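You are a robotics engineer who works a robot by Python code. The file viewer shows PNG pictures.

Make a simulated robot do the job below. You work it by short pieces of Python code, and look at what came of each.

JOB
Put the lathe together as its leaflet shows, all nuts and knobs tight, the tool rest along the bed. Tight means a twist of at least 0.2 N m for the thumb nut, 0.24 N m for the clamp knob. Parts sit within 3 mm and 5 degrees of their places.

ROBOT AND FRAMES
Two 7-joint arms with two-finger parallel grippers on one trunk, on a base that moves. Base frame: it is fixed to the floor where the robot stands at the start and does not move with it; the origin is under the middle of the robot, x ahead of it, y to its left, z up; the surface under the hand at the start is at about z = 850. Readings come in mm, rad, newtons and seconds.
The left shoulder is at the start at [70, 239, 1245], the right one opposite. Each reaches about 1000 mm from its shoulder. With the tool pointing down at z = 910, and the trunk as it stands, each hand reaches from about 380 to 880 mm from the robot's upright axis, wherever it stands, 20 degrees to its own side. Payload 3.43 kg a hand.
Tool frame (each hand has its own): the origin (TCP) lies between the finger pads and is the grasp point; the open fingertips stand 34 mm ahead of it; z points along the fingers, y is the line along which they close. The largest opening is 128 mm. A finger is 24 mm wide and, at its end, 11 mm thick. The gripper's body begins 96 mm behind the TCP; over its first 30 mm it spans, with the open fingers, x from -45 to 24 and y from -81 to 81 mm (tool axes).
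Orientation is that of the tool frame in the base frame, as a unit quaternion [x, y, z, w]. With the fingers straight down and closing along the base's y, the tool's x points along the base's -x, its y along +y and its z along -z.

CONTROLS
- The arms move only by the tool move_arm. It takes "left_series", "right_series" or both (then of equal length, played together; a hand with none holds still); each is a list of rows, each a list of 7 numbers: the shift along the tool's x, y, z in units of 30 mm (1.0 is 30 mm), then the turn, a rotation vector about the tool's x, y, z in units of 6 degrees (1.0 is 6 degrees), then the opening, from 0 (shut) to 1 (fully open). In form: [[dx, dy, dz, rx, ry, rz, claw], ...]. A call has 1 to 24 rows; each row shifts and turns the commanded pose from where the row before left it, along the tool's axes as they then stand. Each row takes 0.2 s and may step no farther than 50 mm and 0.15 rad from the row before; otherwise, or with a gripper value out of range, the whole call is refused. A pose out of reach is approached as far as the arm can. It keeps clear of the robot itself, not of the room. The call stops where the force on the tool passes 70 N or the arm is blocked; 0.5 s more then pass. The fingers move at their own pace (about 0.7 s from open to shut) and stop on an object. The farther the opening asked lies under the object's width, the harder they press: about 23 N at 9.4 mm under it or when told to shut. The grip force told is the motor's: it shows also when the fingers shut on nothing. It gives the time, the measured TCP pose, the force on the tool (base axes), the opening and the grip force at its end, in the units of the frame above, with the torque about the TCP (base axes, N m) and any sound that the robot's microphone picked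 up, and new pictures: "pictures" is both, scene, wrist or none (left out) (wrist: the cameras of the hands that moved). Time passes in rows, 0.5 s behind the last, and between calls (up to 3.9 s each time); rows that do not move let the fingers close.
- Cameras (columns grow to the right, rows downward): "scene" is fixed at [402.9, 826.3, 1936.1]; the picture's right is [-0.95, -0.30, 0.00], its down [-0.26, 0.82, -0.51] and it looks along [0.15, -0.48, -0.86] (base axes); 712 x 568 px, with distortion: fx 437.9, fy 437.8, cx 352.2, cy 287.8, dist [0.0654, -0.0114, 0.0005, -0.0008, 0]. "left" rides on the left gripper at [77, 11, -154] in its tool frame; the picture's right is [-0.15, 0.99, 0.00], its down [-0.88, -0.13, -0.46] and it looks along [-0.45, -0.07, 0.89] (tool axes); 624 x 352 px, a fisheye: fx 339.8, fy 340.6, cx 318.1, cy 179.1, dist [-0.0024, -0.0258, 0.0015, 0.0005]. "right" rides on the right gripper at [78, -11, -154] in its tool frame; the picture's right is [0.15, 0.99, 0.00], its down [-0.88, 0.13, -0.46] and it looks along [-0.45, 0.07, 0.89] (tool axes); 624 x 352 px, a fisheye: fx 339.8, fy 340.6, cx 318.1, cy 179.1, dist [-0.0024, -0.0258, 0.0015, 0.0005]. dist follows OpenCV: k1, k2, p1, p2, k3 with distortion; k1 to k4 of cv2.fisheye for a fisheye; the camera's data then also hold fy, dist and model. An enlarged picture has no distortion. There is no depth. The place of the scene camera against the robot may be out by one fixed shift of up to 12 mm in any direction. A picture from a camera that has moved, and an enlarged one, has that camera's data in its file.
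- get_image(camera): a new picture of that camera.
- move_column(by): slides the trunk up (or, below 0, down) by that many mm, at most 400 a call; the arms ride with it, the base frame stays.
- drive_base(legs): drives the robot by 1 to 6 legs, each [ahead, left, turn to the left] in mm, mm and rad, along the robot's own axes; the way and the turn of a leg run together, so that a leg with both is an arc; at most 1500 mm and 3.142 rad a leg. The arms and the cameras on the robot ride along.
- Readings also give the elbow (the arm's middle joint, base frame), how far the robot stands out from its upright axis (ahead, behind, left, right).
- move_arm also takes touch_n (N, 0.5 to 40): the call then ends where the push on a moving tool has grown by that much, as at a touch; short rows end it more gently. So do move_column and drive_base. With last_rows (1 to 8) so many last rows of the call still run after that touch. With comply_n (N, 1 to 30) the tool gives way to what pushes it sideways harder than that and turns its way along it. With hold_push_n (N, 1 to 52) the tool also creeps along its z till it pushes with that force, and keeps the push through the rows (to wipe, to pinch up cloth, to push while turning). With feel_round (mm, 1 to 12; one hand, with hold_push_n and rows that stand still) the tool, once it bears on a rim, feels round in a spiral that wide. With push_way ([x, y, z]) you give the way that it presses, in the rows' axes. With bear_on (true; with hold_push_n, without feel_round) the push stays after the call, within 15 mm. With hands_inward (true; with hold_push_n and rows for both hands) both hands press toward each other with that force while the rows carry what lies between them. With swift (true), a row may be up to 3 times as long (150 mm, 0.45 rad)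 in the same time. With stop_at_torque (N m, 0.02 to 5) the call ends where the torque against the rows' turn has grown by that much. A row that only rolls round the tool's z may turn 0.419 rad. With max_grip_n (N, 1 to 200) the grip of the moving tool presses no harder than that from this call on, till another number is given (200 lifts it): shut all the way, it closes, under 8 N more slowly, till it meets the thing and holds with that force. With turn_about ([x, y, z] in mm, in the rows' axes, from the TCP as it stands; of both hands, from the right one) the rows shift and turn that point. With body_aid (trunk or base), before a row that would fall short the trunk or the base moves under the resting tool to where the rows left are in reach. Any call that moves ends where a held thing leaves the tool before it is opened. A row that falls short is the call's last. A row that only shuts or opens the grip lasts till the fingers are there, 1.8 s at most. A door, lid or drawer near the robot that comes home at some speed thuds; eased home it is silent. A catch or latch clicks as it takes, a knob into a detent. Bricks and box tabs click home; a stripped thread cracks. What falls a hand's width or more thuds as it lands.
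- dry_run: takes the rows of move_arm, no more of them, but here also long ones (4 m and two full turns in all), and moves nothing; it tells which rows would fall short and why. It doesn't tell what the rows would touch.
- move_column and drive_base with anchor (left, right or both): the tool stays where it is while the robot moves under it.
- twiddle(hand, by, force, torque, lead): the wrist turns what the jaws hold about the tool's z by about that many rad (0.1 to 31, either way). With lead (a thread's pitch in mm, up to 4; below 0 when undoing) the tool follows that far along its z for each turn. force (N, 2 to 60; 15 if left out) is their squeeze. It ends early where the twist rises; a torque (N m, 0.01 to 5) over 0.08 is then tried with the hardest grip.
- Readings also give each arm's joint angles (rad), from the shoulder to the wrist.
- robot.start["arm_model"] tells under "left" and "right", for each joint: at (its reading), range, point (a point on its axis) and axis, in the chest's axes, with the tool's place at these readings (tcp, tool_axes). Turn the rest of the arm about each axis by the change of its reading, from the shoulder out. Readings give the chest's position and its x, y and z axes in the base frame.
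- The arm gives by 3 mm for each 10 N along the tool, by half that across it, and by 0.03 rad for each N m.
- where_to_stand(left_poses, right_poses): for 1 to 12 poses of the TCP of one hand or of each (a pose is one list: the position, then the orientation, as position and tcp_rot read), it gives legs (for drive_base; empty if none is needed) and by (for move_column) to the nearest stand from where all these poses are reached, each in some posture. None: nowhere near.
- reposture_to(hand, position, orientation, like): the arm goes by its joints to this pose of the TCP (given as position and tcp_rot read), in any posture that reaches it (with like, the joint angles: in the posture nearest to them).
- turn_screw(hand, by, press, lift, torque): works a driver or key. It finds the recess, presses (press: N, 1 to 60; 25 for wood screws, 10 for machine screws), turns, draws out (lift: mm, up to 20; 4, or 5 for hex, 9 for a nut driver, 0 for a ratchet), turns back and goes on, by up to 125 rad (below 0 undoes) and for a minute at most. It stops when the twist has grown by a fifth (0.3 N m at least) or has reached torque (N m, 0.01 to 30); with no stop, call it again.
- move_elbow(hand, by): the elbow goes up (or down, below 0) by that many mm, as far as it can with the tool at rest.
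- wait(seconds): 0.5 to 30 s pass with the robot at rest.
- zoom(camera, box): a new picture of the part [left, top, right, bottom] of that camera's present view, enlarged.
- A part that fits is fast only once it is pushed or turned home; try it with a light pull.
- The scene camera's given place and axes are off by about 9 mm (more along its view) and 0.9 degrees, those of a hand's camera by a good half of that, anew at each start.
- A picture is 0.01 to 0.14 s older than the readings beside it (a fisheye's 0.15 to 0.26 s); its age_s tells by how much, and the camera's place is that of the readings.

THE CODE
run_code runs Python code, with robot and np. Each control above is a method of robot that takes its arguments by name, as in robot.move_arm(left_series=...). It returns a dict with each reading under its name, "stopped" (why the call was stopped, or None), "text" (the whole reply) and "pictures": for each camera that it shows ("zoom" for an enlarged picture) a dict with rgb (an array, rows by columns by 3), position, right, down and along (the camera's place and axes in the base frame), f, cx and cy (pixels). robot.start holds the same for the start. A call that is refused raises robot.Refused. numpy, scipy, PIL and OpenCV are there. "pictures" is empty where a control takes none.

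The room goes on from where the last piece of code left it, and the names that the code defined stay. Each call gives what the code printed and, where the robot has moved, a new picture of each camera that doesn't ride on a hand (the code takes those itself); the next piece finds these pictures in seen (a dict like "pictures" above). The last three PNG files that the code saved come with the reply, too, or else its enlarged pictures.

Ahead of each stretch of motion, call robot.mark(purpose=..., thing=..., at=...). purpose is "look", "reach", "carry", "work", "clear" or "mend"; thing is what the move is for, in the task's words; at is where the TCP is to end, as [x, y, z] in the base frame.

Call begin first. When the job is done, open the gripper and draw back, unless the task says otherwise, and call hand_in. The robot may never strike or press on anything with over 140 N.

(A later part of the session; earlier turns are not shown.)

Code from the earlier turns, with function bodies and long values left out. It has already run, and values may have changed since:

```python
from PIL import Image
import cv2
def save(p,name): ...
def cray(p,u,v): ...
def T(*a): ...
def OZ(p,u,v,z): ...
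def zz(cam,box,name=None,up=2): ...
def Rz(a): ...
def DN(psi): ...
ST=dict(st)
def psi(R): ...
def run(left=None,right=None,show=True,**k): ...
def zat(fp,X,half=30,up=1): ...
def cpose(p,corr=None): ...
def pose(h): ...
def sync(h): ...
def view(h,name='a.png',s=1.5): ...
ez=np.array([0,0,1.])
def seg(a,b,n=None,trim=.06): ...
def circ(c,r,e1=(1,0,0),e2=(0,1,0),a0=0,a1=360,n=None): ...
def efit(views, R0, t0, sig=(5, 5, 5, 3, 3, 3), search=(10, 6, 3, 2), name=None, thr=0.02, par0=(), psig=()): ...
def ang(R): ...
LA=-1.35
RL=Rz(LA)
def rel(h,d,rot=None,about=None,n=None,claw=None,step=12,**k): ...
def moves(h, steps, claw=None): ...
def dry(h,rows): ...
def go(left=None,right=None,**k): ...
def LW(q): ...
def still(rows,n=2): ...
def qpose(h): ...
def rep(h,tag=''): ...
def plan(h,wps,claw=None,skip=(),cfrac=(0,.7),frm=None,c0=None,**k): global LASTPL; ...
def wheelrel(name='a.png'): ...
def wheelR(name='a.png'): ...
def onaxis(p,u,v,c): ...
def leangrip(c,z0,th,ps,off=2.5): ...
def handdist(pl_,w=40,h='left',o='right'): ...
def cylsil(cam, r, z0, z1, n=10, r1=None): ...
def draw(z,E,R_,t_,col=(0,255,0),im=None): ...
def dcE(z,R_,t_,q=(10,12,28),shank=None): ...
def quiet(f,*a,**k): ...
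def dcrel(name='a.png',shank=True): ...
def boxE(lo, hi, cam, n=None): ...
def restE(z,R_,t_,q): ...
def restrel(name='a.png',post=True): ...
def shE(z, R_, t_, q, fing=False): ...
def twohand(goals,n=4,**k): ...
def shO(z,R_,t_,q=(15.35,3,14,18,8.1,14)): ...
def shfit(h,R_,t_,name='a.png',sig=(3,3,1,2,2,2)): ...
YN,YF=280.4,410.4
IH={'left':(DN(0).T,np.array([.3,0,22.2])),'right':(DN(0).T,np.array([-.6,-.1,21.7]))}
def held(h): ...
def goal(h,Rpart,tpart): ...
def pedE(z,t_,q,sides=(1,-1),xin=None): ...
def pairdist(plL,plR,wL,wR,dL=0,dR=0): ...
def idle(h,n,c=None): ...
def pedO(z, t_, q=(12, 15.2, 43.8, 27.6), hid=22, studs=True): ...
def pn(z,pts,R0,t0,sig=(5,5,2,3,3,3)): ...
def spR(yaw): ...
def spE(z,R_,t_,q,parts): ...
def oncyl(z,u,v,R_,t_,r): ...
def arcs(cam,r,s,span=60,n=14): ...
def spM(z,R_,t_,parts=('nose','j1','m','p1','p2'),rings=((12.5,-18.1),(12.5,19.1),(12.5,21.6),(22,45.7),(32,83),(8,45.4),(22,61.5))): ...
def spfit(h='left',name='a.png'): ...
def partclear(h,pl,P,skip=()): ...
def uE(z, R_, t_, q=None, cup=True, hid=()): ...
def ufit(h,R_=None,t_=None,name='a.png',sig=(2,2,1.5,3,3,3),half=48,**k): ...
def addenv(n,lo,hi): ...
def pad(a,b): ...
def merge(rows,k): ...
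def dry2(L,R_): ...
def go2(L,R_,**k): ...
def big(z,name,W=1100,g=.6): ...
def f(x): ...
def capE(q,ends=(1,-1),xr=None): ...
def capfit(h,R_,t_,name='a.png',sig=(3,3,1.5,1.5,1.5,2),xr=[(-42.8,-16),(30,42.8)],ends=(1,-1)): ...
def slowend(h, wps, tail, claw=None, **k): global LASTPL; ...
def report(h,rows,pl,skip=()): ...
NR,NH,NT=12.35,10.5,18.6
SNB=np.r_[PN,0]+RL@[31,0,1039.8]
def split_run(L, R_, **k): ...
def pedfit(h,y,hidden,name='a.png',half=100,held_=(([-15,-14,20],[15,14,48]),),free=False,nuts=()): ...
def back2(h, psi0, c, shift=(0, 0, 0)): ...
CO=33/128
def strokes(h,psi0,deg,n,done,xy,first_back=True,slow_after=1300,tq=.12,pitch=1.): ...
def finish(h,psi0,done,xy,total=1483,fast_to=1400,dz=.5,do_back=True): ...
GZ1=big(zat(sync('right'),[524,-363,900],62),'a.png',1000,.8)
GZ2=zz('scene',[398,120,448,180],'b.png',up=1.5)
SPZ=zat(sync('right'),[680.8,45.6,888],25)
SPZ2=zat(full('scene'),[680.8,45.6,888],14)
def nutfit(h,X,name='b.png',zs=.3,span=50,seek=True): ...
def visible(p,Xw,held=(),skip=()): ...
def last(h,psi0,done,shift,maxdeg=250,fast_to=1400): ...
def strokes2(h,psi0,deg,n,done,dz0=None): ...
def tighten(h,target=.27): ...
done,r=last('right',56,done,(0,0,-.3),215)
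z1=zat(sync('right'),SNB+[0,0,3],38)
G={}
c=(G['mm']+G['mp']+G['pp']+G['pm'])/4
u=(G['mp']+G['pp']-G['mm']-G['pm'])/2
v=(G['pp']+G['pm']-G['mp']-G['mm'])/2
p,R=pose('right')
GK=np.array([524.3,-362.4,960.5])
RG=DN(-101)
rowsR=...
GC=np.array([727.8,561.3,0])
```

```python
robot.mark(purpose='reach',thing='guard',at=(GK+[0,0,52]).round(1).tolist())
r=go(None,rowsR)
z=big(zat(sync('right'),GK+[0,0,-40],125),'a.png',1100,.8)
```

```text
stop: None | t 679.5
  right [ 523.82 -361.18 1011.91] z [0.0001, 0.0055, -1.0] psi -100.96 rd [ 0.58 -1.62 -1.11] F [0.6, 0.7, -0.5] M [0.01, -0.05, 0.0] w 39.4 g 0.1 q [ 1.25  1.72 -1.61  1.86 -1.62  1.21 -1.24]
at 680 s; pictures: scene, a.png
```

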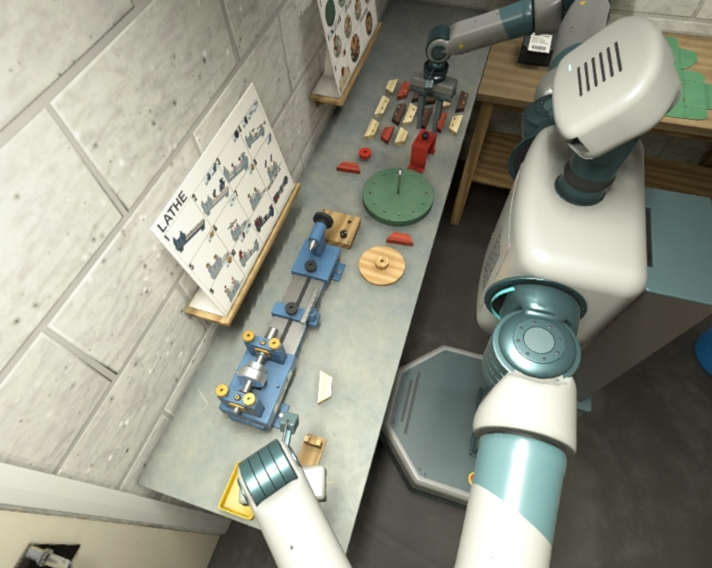

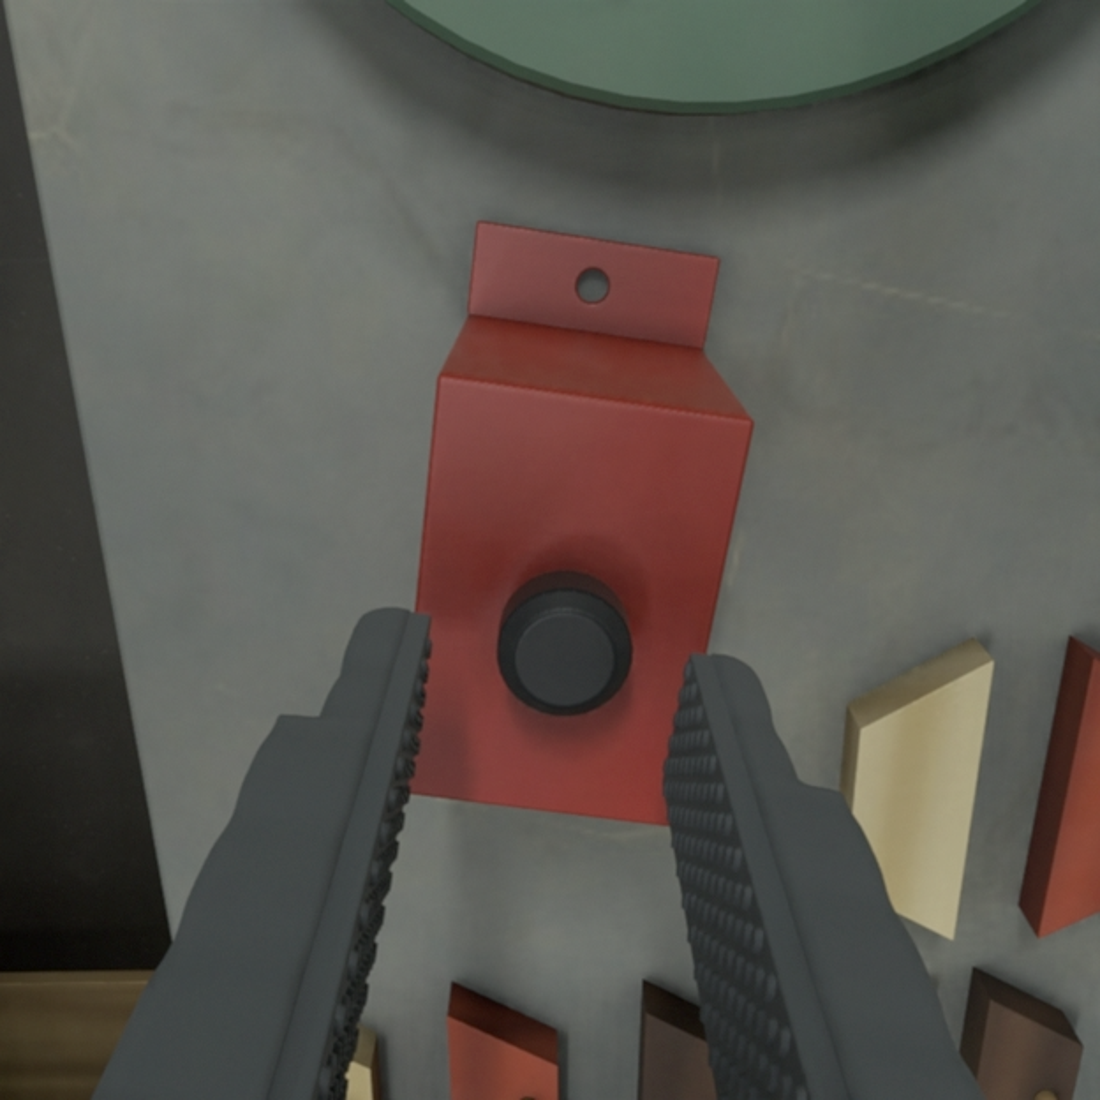

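```python
def gE(q,view='hand'):
    a,b,H,fx,hx,hr,kz,kr=q;E=[seg((-a,-b,-.3),(-a,b,-.3),20),circ((-hx,0,-H),hr,n=16),seg((-fx,-b,-H-.2),(-fx,b,-H-.2),16),circ((0,0,kz),kr,n=20)]
    x1=-16 if view=='hand' else a
    for s in(1,-1):E+=[seg((-a,s*b,-.3),(x1,s*b,-.3),14),seg((-fx,s*b,-H-.2),(-a,s*b,-H-.2),6,.12),seg((-a,s*b,-3),(-a,s*b,-H+3),12)]
    E+=[seg((a,-12,-.3),(a,12,-.3),8),seg((-a,-b,-H),(-a,b,-H),14)]
    return E
z=zat(sync('right'),GK+[0,0,-50],100);GZ1['up']=1;GZ2['up']=1
Rg0=Rz(79+180);tg0=np.array([524.3,-362.6,937.7])
Rgd,tgd,GQ=efit([(z,gE),(GZ1,lambda q:gE(q,'o')),(GZ2,lambda q:gE(q,'o'))],Rg0,tg0,sig=(3,3,2,.2,.2,2),par0=(41.5,27.7,84.5,62,51.5,3.8,23,8.5),psig=(1,1,2,2,.5,.4,2,1),search=(14,8,4,2),name='a.png',thr=.01)
Rgd,tgd,_=efit([(z,gE(GQ))],Rgd,tgd,sig=(3,3,1.5,.2,.2,2),search=(8,4,2),thr=.01)
p,R=pose('right');print(tgd,ang(Rgd),R.T@(tgd-p))
```

```text
fit d [-1.65  0.1   2.17 -0.07  0.38  0.7 ] par [41.54 27.77 85.15 61.6  51.34  3.46 21.8   9.62] n 401 / 474 med 0.55 in1 0.75
fit d [ 0.04  1.26  0.02  0.06  0.14 -0.1 ] par [] n 147 / 158 med 0.25 in1 0.94
[ 525.94 -361.27  939.89] [   0.46    0.39 -100.39] [-0.07  2.17 72.02]
at 680 s; pictures: a.png
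```

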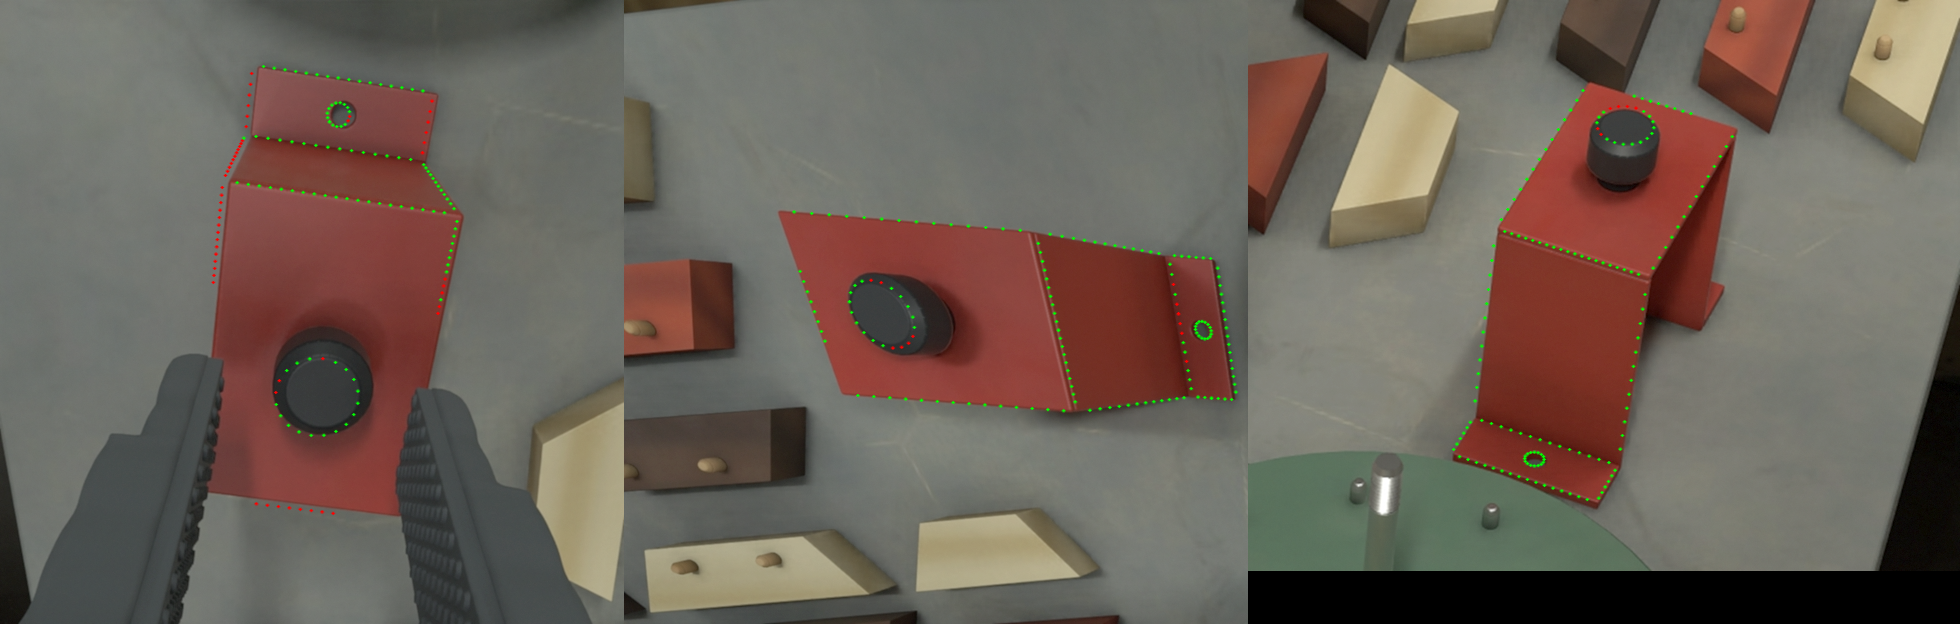

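```python
Rgd,tgd,GQ=efit([(z,gE)],Rz(-100.4),np.array([525.9,-361.5,938.5]),sig=(3,3,1,.3,.3,2),par0=(41,27.6,85,61.6,51.3,3.7,22.5,8.8),psig=(1,.5,.7,1,.3,.4,1,1),search=(14,8,4,2),name='a.png',thr=.008)
p,R=pose('right');print(tgd,ang(Rgd),R.T@(tgd-p))
yG=np.degrees(np.arctan2(Rgd[1,0],Rgd[0,0]));gG=tgd+[0,0,GQ[6]+20.5];RG=DN(yG)
rowsR=plan('right',[(gG,RG)],claw=33/128,n=4,skip=['guard'])
r=go(None,still(rowsR,1))
def gfit(R_,t_,name='b.png',sig=(3,3,1.5,.3,.3,2)):
    z=zat(sync('right'),t_+R_@[-15,0,-25],105);R1,t1,_=efit([(z,gE(GQ))],R_,t_,sig=sig,search=(20,12,6,3,2),thr=.008,name=name);p,R=pose('right')
    print('guard',t1,'yaw',np.degrees(np.arctan2(R1[1,0],R1[0,0])).round(2),'z',R1[:,2].round(4).tolist(),'in tool',R.T@(t1-p));return R1,t1
Rgd,tgd=gfit(Rz(yG),tgd)
```

```text
fit d [-0.62  0.11  0.35  0.06  0.5   0.06] par [40.98 27.92 85.21 61.16 51.33  3.68 23.21  9.32] n 153 / 158 med 0.27 in1 0.97
[ 526.11 -360.91  938.85] [   0.48    0.31 -100.34] [ 0.3   2.27 73.06]
right 4 rows; clear: [] arm (198, 'guard', 3) q [ 1.22  1.69 -1.66  1.84 -1.65  1.14 -1.23]
stop: None | t 681.0
  right [ 526.56 -360.3   980.83] z [-0.0041, -0.0022, -1.0] psi -100.45 rd [-0.46 -1.9  -0.03] F [0.0, 0.0, 0.0] M [-0.02, -0.01, 0.0] w 32.6 g 0.0 q [ 1.21  1.69 -1.65  1.84 -1.65  1.14 -1.23]
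fit d [ 1.59 -0.35 -1.29 -0.01  0.38 -0.05] par [] n 157 / 158 med 0.22 in1 0.93
guard [ 525.49 -362.42  937.56] yaw -100.39 z [-0.001, -0.0065, 1.0] in tool [-2.15 -0.52 43.28]
at 681 s; pictures: scene, a.png, b.png
```

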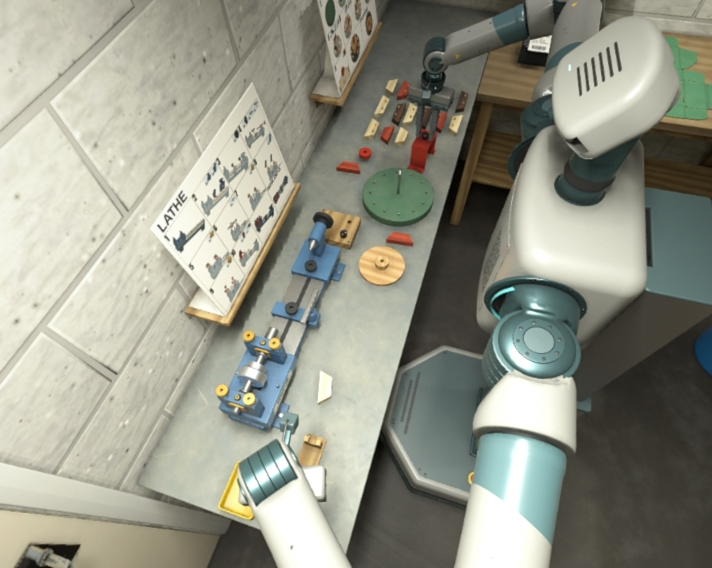

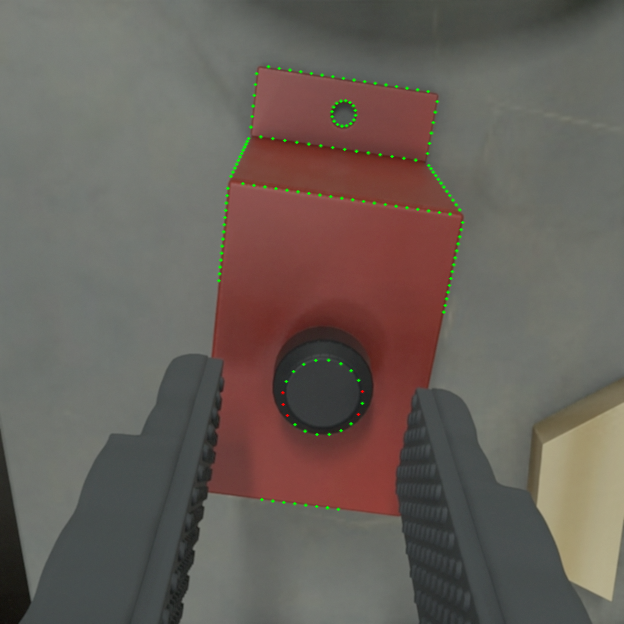

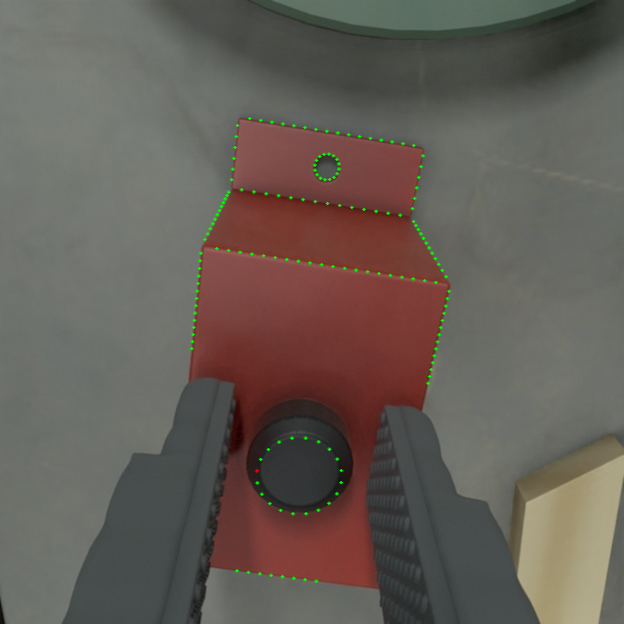

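```python
r=run(None,[[-1.5/30,-.4/30,1.2/30,0,0,0,30/128]]+idle('right',2,0.))
assert 20<ST['right_grip_width']<26
robot.mark(purpose='carry',thing='guard',at=[727.9,561.5,1100])
r=go(None,still(moves('right',[(0,0,4),(0,0,10),(0,0,14),(0,0,12)]),1))
p,R=pose('right');Rgd,tgd=gfit(Rz(yG),p+R@[-.7,0,42.2],sig=(3,3,1.5,2,2,5));IH['right']=(R.T@Rgd,R.T@(tgd-p))
```

```text
stop: None | t 681.9
  right [ 525.42 -362.81  981.57] z [0.0051, -0.0068, -1.0] psi -100.50 rd [-0.12  0.01  0.13] F [-0.9, 0.9, 2.9] M [-0.04, -0.03, -0.01] w 23.4 g 23.0 q [ 1.21  1.7  -1.65  1.84 -1.66  1.13 -1.23]
   left_mean force: [-0.05, 0.18, -0.34] / right_mean force: [-0.08, 1.0, 2.29]
stop: None | t 683.3
  right [ 524.49 -361.99 1020.46] z [0.0036, -0.0041, -1.0] psi -100.50 rd [ 0.71 -1.41 -0.56] F [0.2, -0.5, -0.6] M [0.0, 0.02, 0.0] w 23.4 g 22.7 q [ 1.31  1.73 -1.64  1.87 -1.64  1.24 -1.24]
fit d [ 1.31 -0.3  -1.11 -0.13  0.54 -0.06] par [] n 156 / 158 med 0.24 in1 0.93
guard [ 523.98 -364.09  977.15] yaw -100.4 z [0.0005, -0.0097, 1.0] in tool [-2.   -0.3  43.31]
at 683 s; pictures: scene, b.png
```

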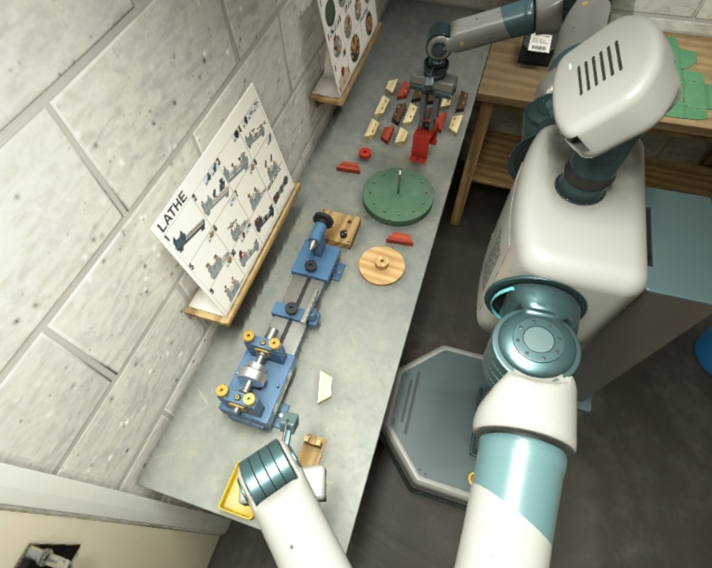

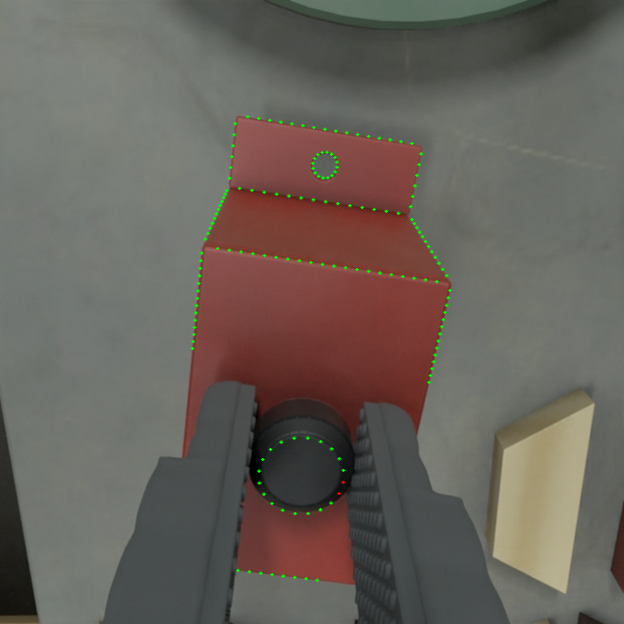

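```python
GC=np.array([727.9,561.5,0]);IH['right']=(pose('right')[1].T@Rz(-100.4),np.array([-1.7,-.3,43.]))
pg,Rg=goal('right',RL,GC+[0,0,1037+87.5]);print(pg,psi(Rg))
rowsR=slowend('right',[((545,-300,1140),DN(-92)),((600,0,1185),DN(-55)),((680,420,1192),DN(-8)),(pg+[-6,-25,22],Rg),(pg+[0,0,10],Rg)],[6,4],step=46,blend=22);plR=LASTPL
Pg=np.array([[x,y,z_,0] for x in(-61,-41,41,61) for y in(-28,0,28) for z_ in(-87.5,)]+[[x,y,z_,0] for x in(-41,41) for y in(-28,0,28) for z_ in(-60,-30,0)])
report('right',rowsR,plR,['guard']);partclear('right',plR,Pg,['guard','table']);print(pairdist([],plR,33,24))
assert dry('right',rowsR)
r=split_run(idle('left',1),rowsR) if len(rowsR)>24 else go(None,rowsR)
view('right','a.png');zs=zz('scene',[205,320,305,430],'b.png',up=1.4)
```

```text
[ 726.06  561.66 1167.49] -1.4493763812207185
right 26 [('nNF', (94, 25, [12, -23, 34])), ('nFB', (95, 25, [-12, 23, 34])), ('nFF', (95, 25, [12, 23, 34])), ('nNB', (95, 25, [-12, -23, 34]))] arm (126, 'leaf', 18) q [ 1.6  -0.37 -1.46  1.   -1.6   1.66 -1.74]
 part: [('pulley', (11, 25)), ('nNF', (15, 22)), ('nNB', (15, 22)), ('s2', (19, 21)), ('nFB', (24, 24)), ('nFF', (24, 24))]
[901, 881, 862, 828, 784, 741, 699, 658, 618, 579, 539, 501, 463, 425, 388, 350, 309, 268, 227, 191, 161, 139, 129, 119, 116, 115]
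stop: None | t 690.8
  left [ 540.67  771.32 1070.46] z [0.0005, -0.004, -1.0] psi 108.94 rd [-0.17 -2.02 -1.76] F [-0.6, -0.1, -0.3] M [0.01, 0.01, -0.03] w 33.4 g 0.1 q [ 1.52  1.6  -1.68  2.3  -1.68  1.44 -0.52]
  right [ 727.57  559.81 1167.26] z [0.0025, 0.0028, -1.0] psi -1.72 rd [-0.37 -0.51  0.04] F [0.7, 0.2, -1.8] M [0.0, 0.01, 0.03] w 23.4 g 23.0 q [ 1.62 -0.35 -1.49  1.04 -1.57  1.64 -1.72]
at 691 s; pictures: scene, a.png, b.png
```

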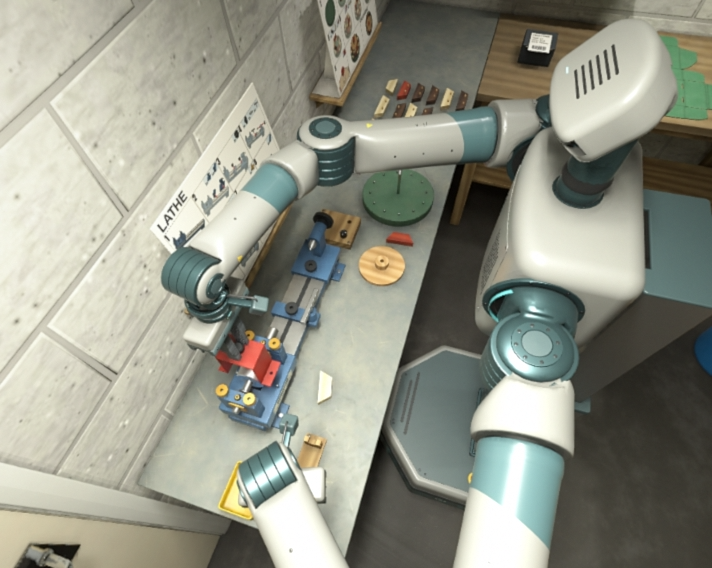

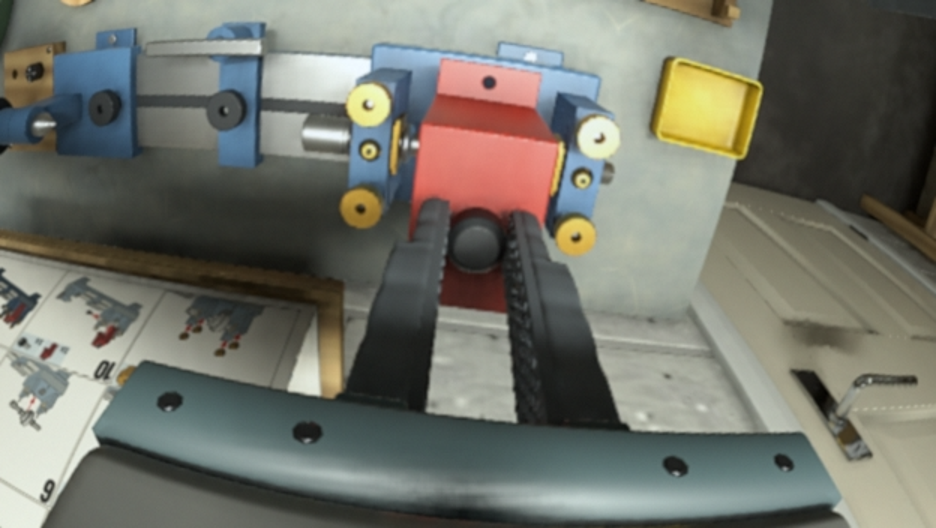

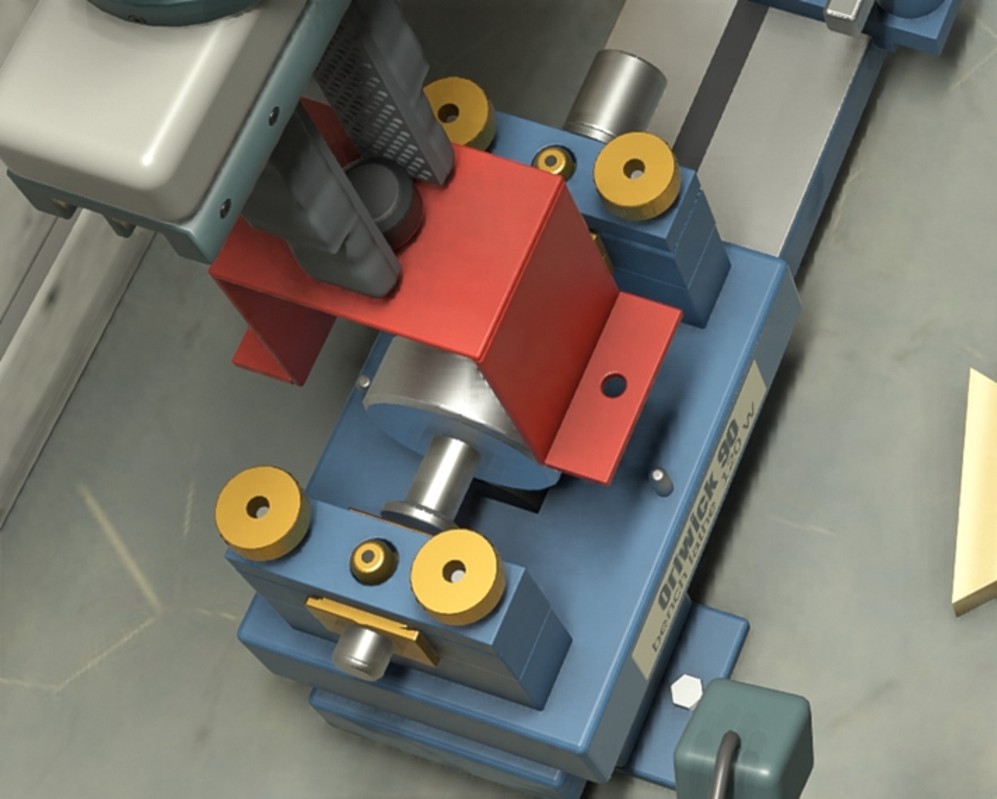

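```python
def headfit(h,name='c.png'):
    fp=sync(h);V=[];c0=LW((0,345.4,1043.4))
    for y in(-65,65):
        z=zat(fp,c0+RL@[0,y,0],62 if cpose(fp)[1][2]>1280 else 80)
        V.append((z,[circ((sx*31,y,0),r_,n=n_) for sx in(1,-1) for r_,n_ in((3.33,14),(NR-.1,28))]))
    Rr,tr,_=efit(V,RL,c0,sig=(3,3,2,.2,.2,.5),search=(14,8,4,2),name=name,thr=.01);return Rr,tr
Rr,tr=headfit('right');Rh,th=held('right');Rgd,tgd=gfit(Rh,th,sig=(2,2,1,1,1,2))
fb=tgd-Rgd[:,2]*87.5;dG=Rr.T@(fb-tr);print('foot centre rel',dG,ang(Rr.T@Rgd))
```

```text
fit d [ 0.68 -1.44  2.28  0.15 -0.05  0.02] par [] n 168 / 168 med 0.32 in1 0.99
fit d [ 0.22  0.09  0.07 -0.03  0.54  0.02] par [] n 157 / 158 med 0.28 in1 0.92
guard [ 729.59  559.67 1124.34] yaw -1.6 z [0.0104, 0.0017, 0.9999] in tool [-1.92 -0.21 42.93]
foot centre rel [-0.   -0.89 -8.84] [-0.26  0.65 -0.27]
at 691 s; pictures: c.png, b.png
```

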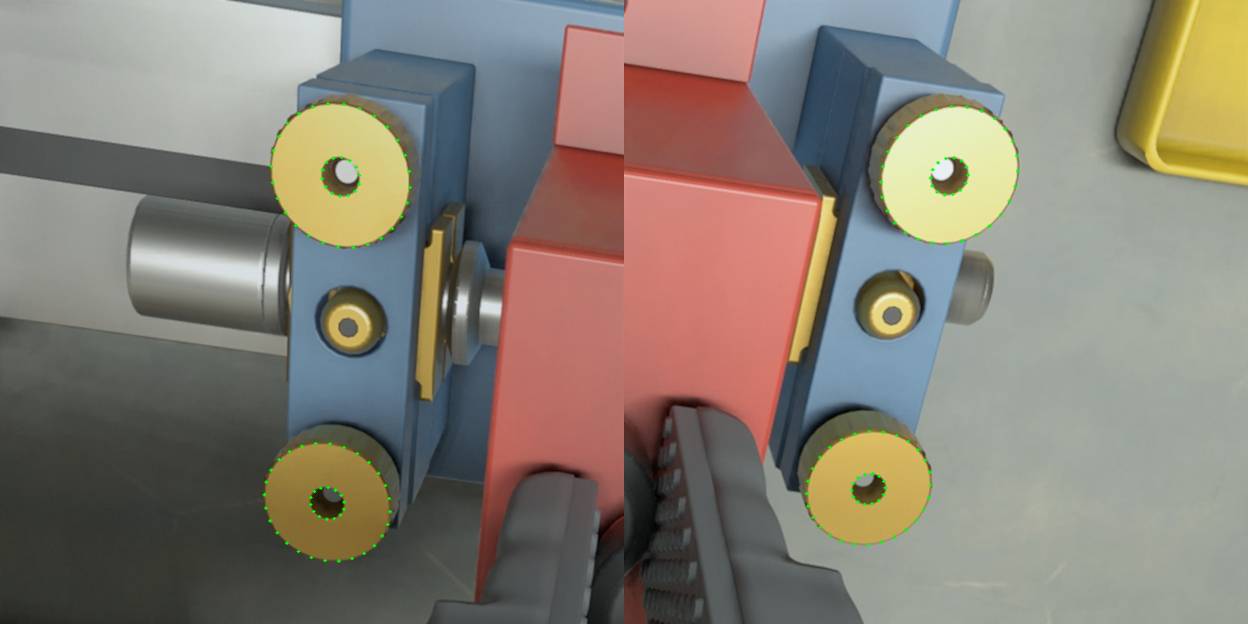

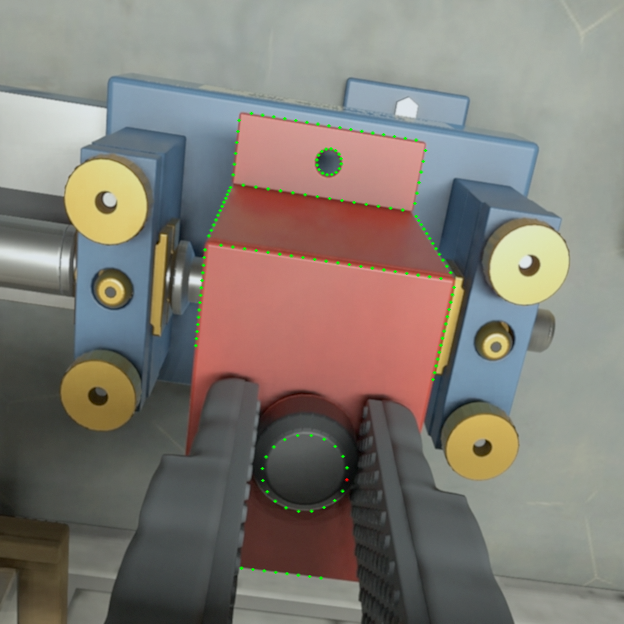

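```python
p,R=pose('right')
rowsR=rel('right',(0,.9,-66.5),rot=(0,0,.25),n=7)
r=go(None,still(rowsR,1))
Rr,tr=headfit('right',None);Rh,th=held('right');Rgd,tgd=gfit(Rh,th,sig=(2,2,1,1,1,2),name=None)
fb=tgd-Rgd[:,2]*87.5;dG=Rr.T@(fb-tr);print('foot centre rel',dG,ang(Rr.T@Rgd))
z=big(zat(sync('right'),tgd+Rgd@[-51.3,0,-85],26),'a.png',900,.8);zs=zz('scene',[225,345,295,410],'b.png',up=1.4)
```

```text
stop: None | t 692.7
  right [ 725.59  562.21 1100.1 ] z [0.0006, 0.0016, -1.0] psi -1.21 rd [ 1.31 -0.71 -1.5 ] F [0.3, -0.2, -1.5] M [-0.03, 0.0, 0.02] w 23.4 g 22.7 q [ 1.52 -0.35 -1.56  1.04 -1.62  1.57 -1.73]
fit d [-0.66 -0.14  0.71  0.03 -0.05 -0.02] par [] n 163 / 168 med 0.33 in1 0.98
fit d [ 0.34  0.02 -0.01 -0.01  0.2  -0.02] par [] n 157 / 158 med 0.32 in1 0.85
guard [ 727.64  561.96 1057.1 ] yaw -1.14 z [0.0064, 0.0027, 1.0] in tool [-2.04 -0.28 43.01]
foot centre rel [ -0.37  -0.04 -74.51] [-0.19  0.41  0.23]
at 693 s; pictures: scene, a.png, b.png
```

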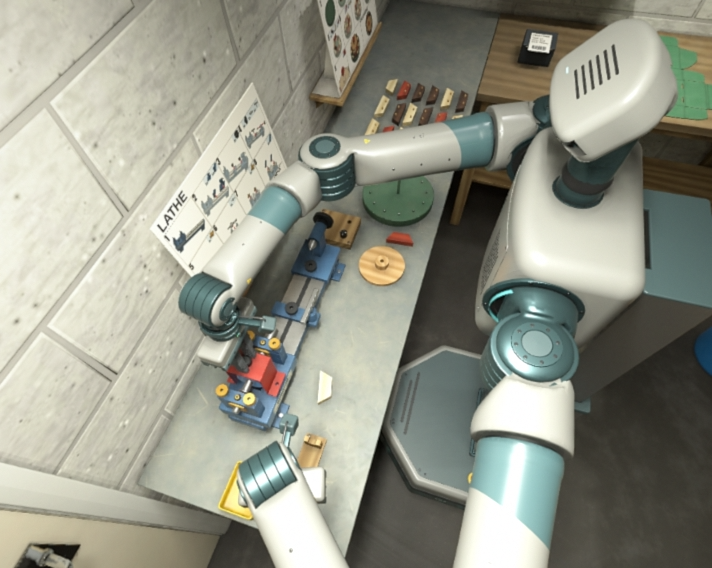

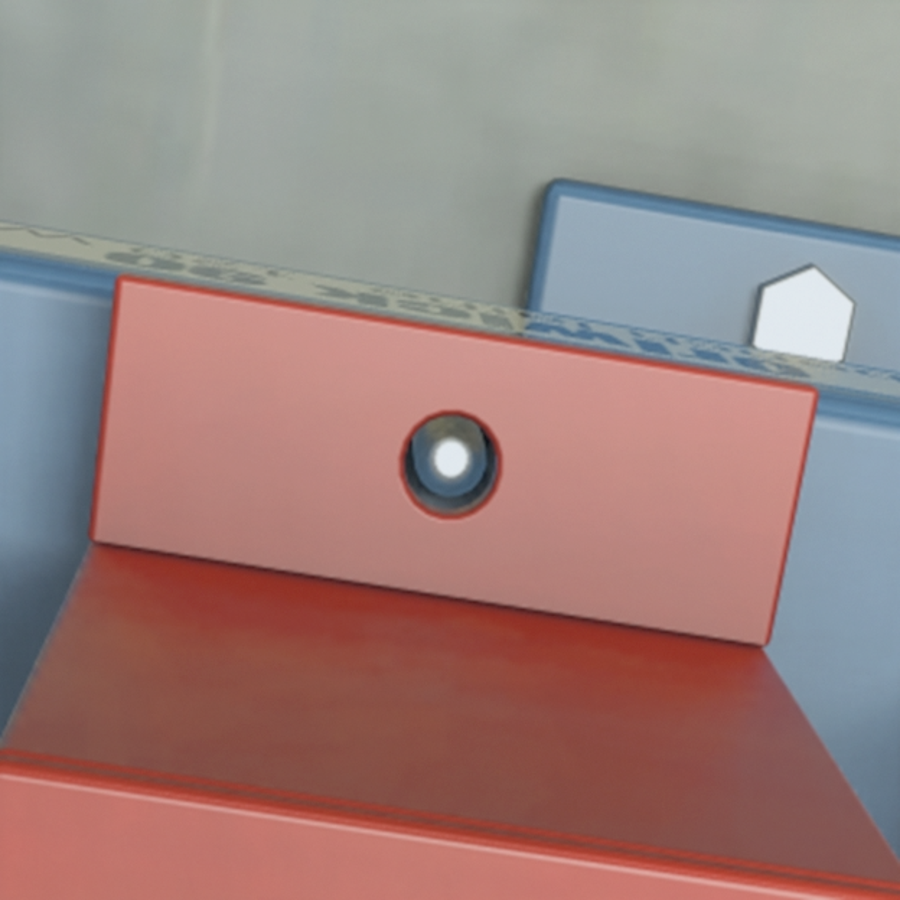

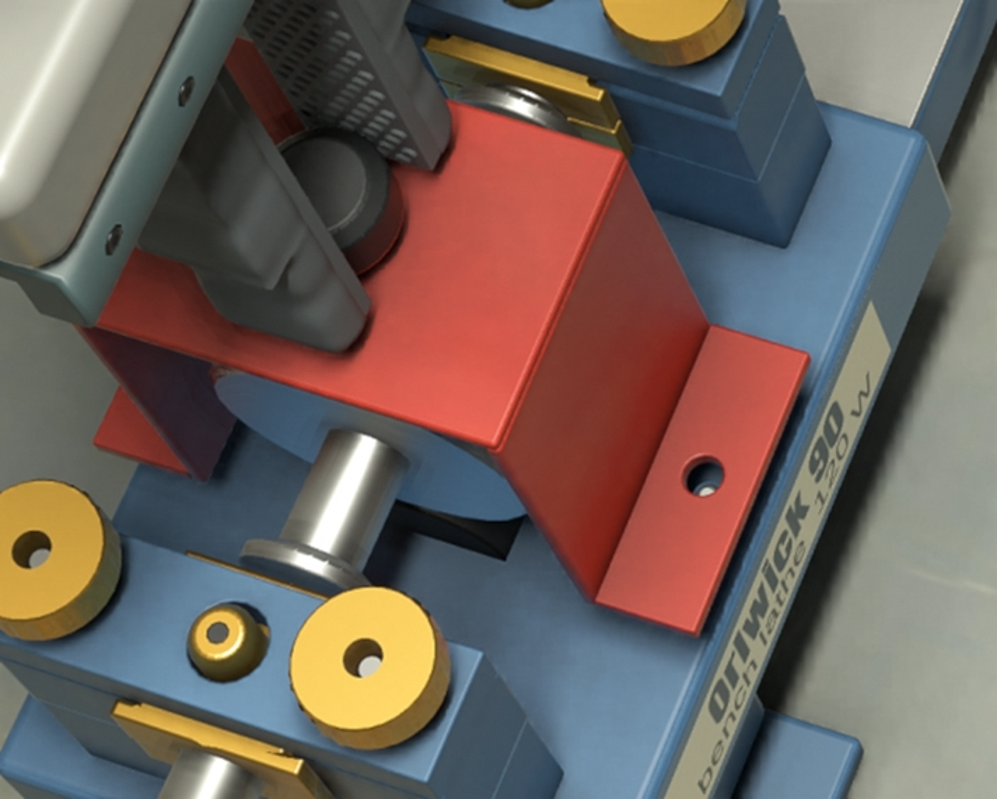

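```python
dp=OZ(z,451,458,tr[2]-80.9)-OZ(z,451,464,tgd[2]-85.2);print(dp)
q0=qpose('right')[0]
r=go(None,moves('right',[(.3,0,-3),(0,0,-2.5),(0,0,-2.5),(0,0,-3),(0,0,-3),(0,0,-3),(0,0,-2.5),(0,0,-2),(0,0,-1.5),(0,0,-1.5),(0,0,-1.5)]),touch_n=9);print(qpose('right')[0]-q0)
Rr,tr=headfit('right',None);Rh,th=held('right');Rgd,tgd=gfit(Rh,th,sig=(2,2,1,1,1,2),name=None)
fb=tgd-Rgd[:,2]*87.5;dG=Rr.T@(fb-tr);print('foot centre rel',dG,ang(Rr.T@Rgd))
zs=zz('scene',[220,345,295,410],'b.png',up=1.5)
```

```text
[ 0.48  0.3  -8.68]
stop: stopped in row 11 (right hand): the force on the tool changed by as much as was asked; the commanded pose now lies on the row's line, as far along as the tool got | t 695.4
  right [ 726.53  561.61 1082.14] z [0.0008, 0.0028, -1.0] psi -1.21 rd [ 0.67 -0.31 -1.04] F [0.0, 0.2, -0.3] M [0.04, -0.02, 0.06] w 23.4 g 22.7 q [ 1.5  -0.36 -1.58  1.03 -1.64  1.54 -1.74]
[  0.3  -0.2 -17.5]
fit d [-0.47 -0.21  3.04  0.06 -0.03 -0.03] par [] n 164 / 168 med 0.29 in1 0.98
fit d [ 0.36  0.13  0.11  0.04 -0.07 -0.01] par [] n 157 / 158 med 0.31 in1 0.82
guard [ 728.62  561.52 1039.25] yaw -1.11 z [0.0014, 0.0007, 1.0] in tool [-2.06 -0.17 42.89]
foot centre rel [  0.88  -0.26 -94.69] [-0.1   0.11  0.27]
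at 695 s; pictures: scene, b.png
```

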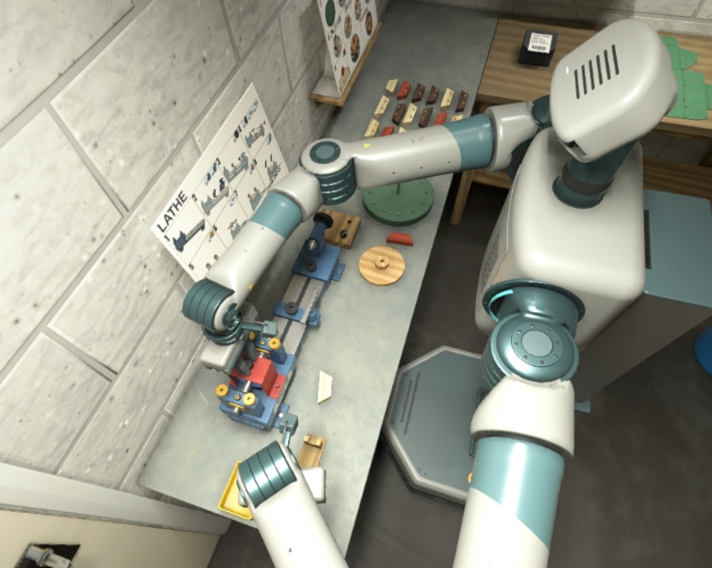

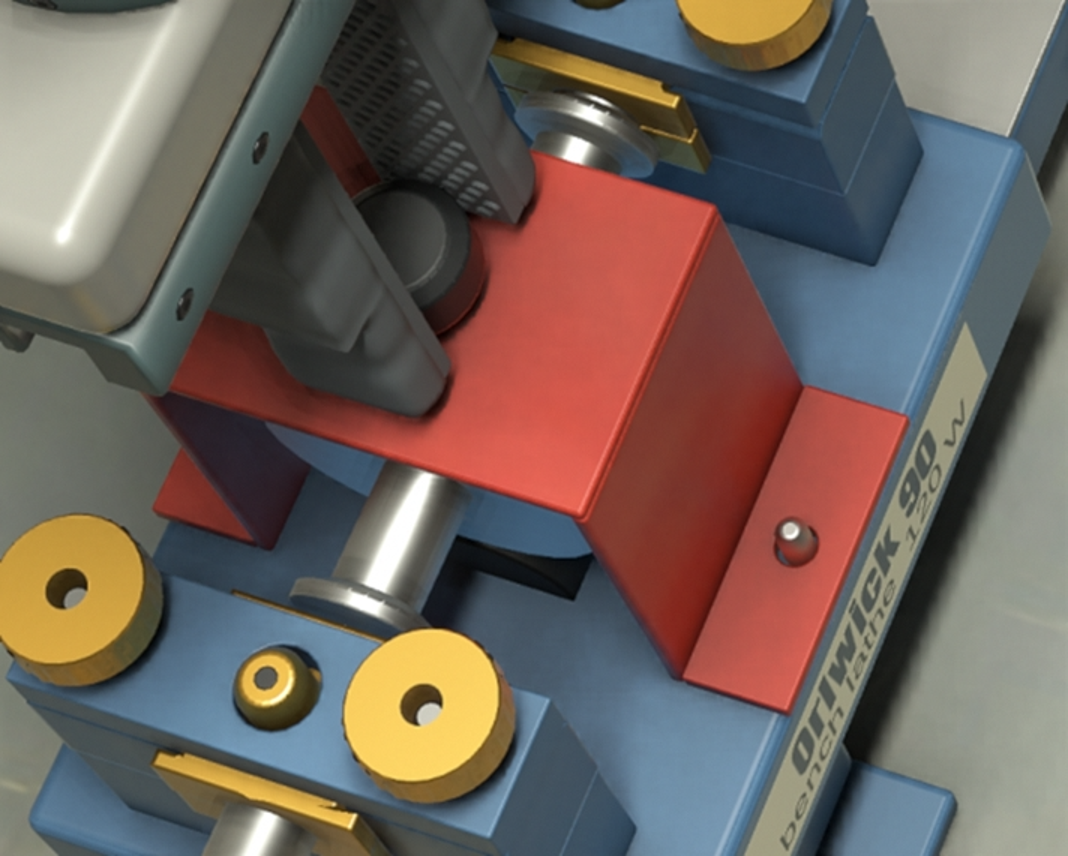

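```python
robot.mark(purpose='clear',thing='guard',at=[727,561,1120])
r=run(None,idle('right',1,CO))
a=cv2.resize(SPZ['rgb'],(800,800),interpolation=cv2.INTER_CUBIC);b=cv2.resize(SPZ2['rgb'],(int(800*SPZ2['rgb'].shape[1]/SPZ2['rgb'].shape[0]),800),interpolation=cv2.INTER_CUBIC)
Image.fromarray((255*(np.hstack([a,b])/255.)**.75).astype(np.uint8)).save('a.png');print(SPZ['rgb'].shape,SPZ2['rgb'].shape)
z=zz('right',[0,190,130,320],None);Image.fromarray(z['rgb'][::-1,::-1]).resize((936,936),Image.BICUBIC).save('b.png')
```

```text
stop: None | t 695.9
  right [ 726.51  561.27 1081.67] z [0.0001, 0.0026, -1.0] psi -1.21 rd [ 0.69 -0.27 -0.97] F [0.4, -0.2, -0.2] M [0.04, 0.02, -0.02] w 33.2 g 0.0 q [ 1.5  -0.35 -1.58  1.03 -1.64  1.54 -1.74]
   left_mean force: [0.07, -0.35, -0.2] / right_mean force: [-0.03, 0.1, 0.64]
(624, 624, 3) (571, 712, 3)
at 696 s; pictures: scene, a.png, b.png
```

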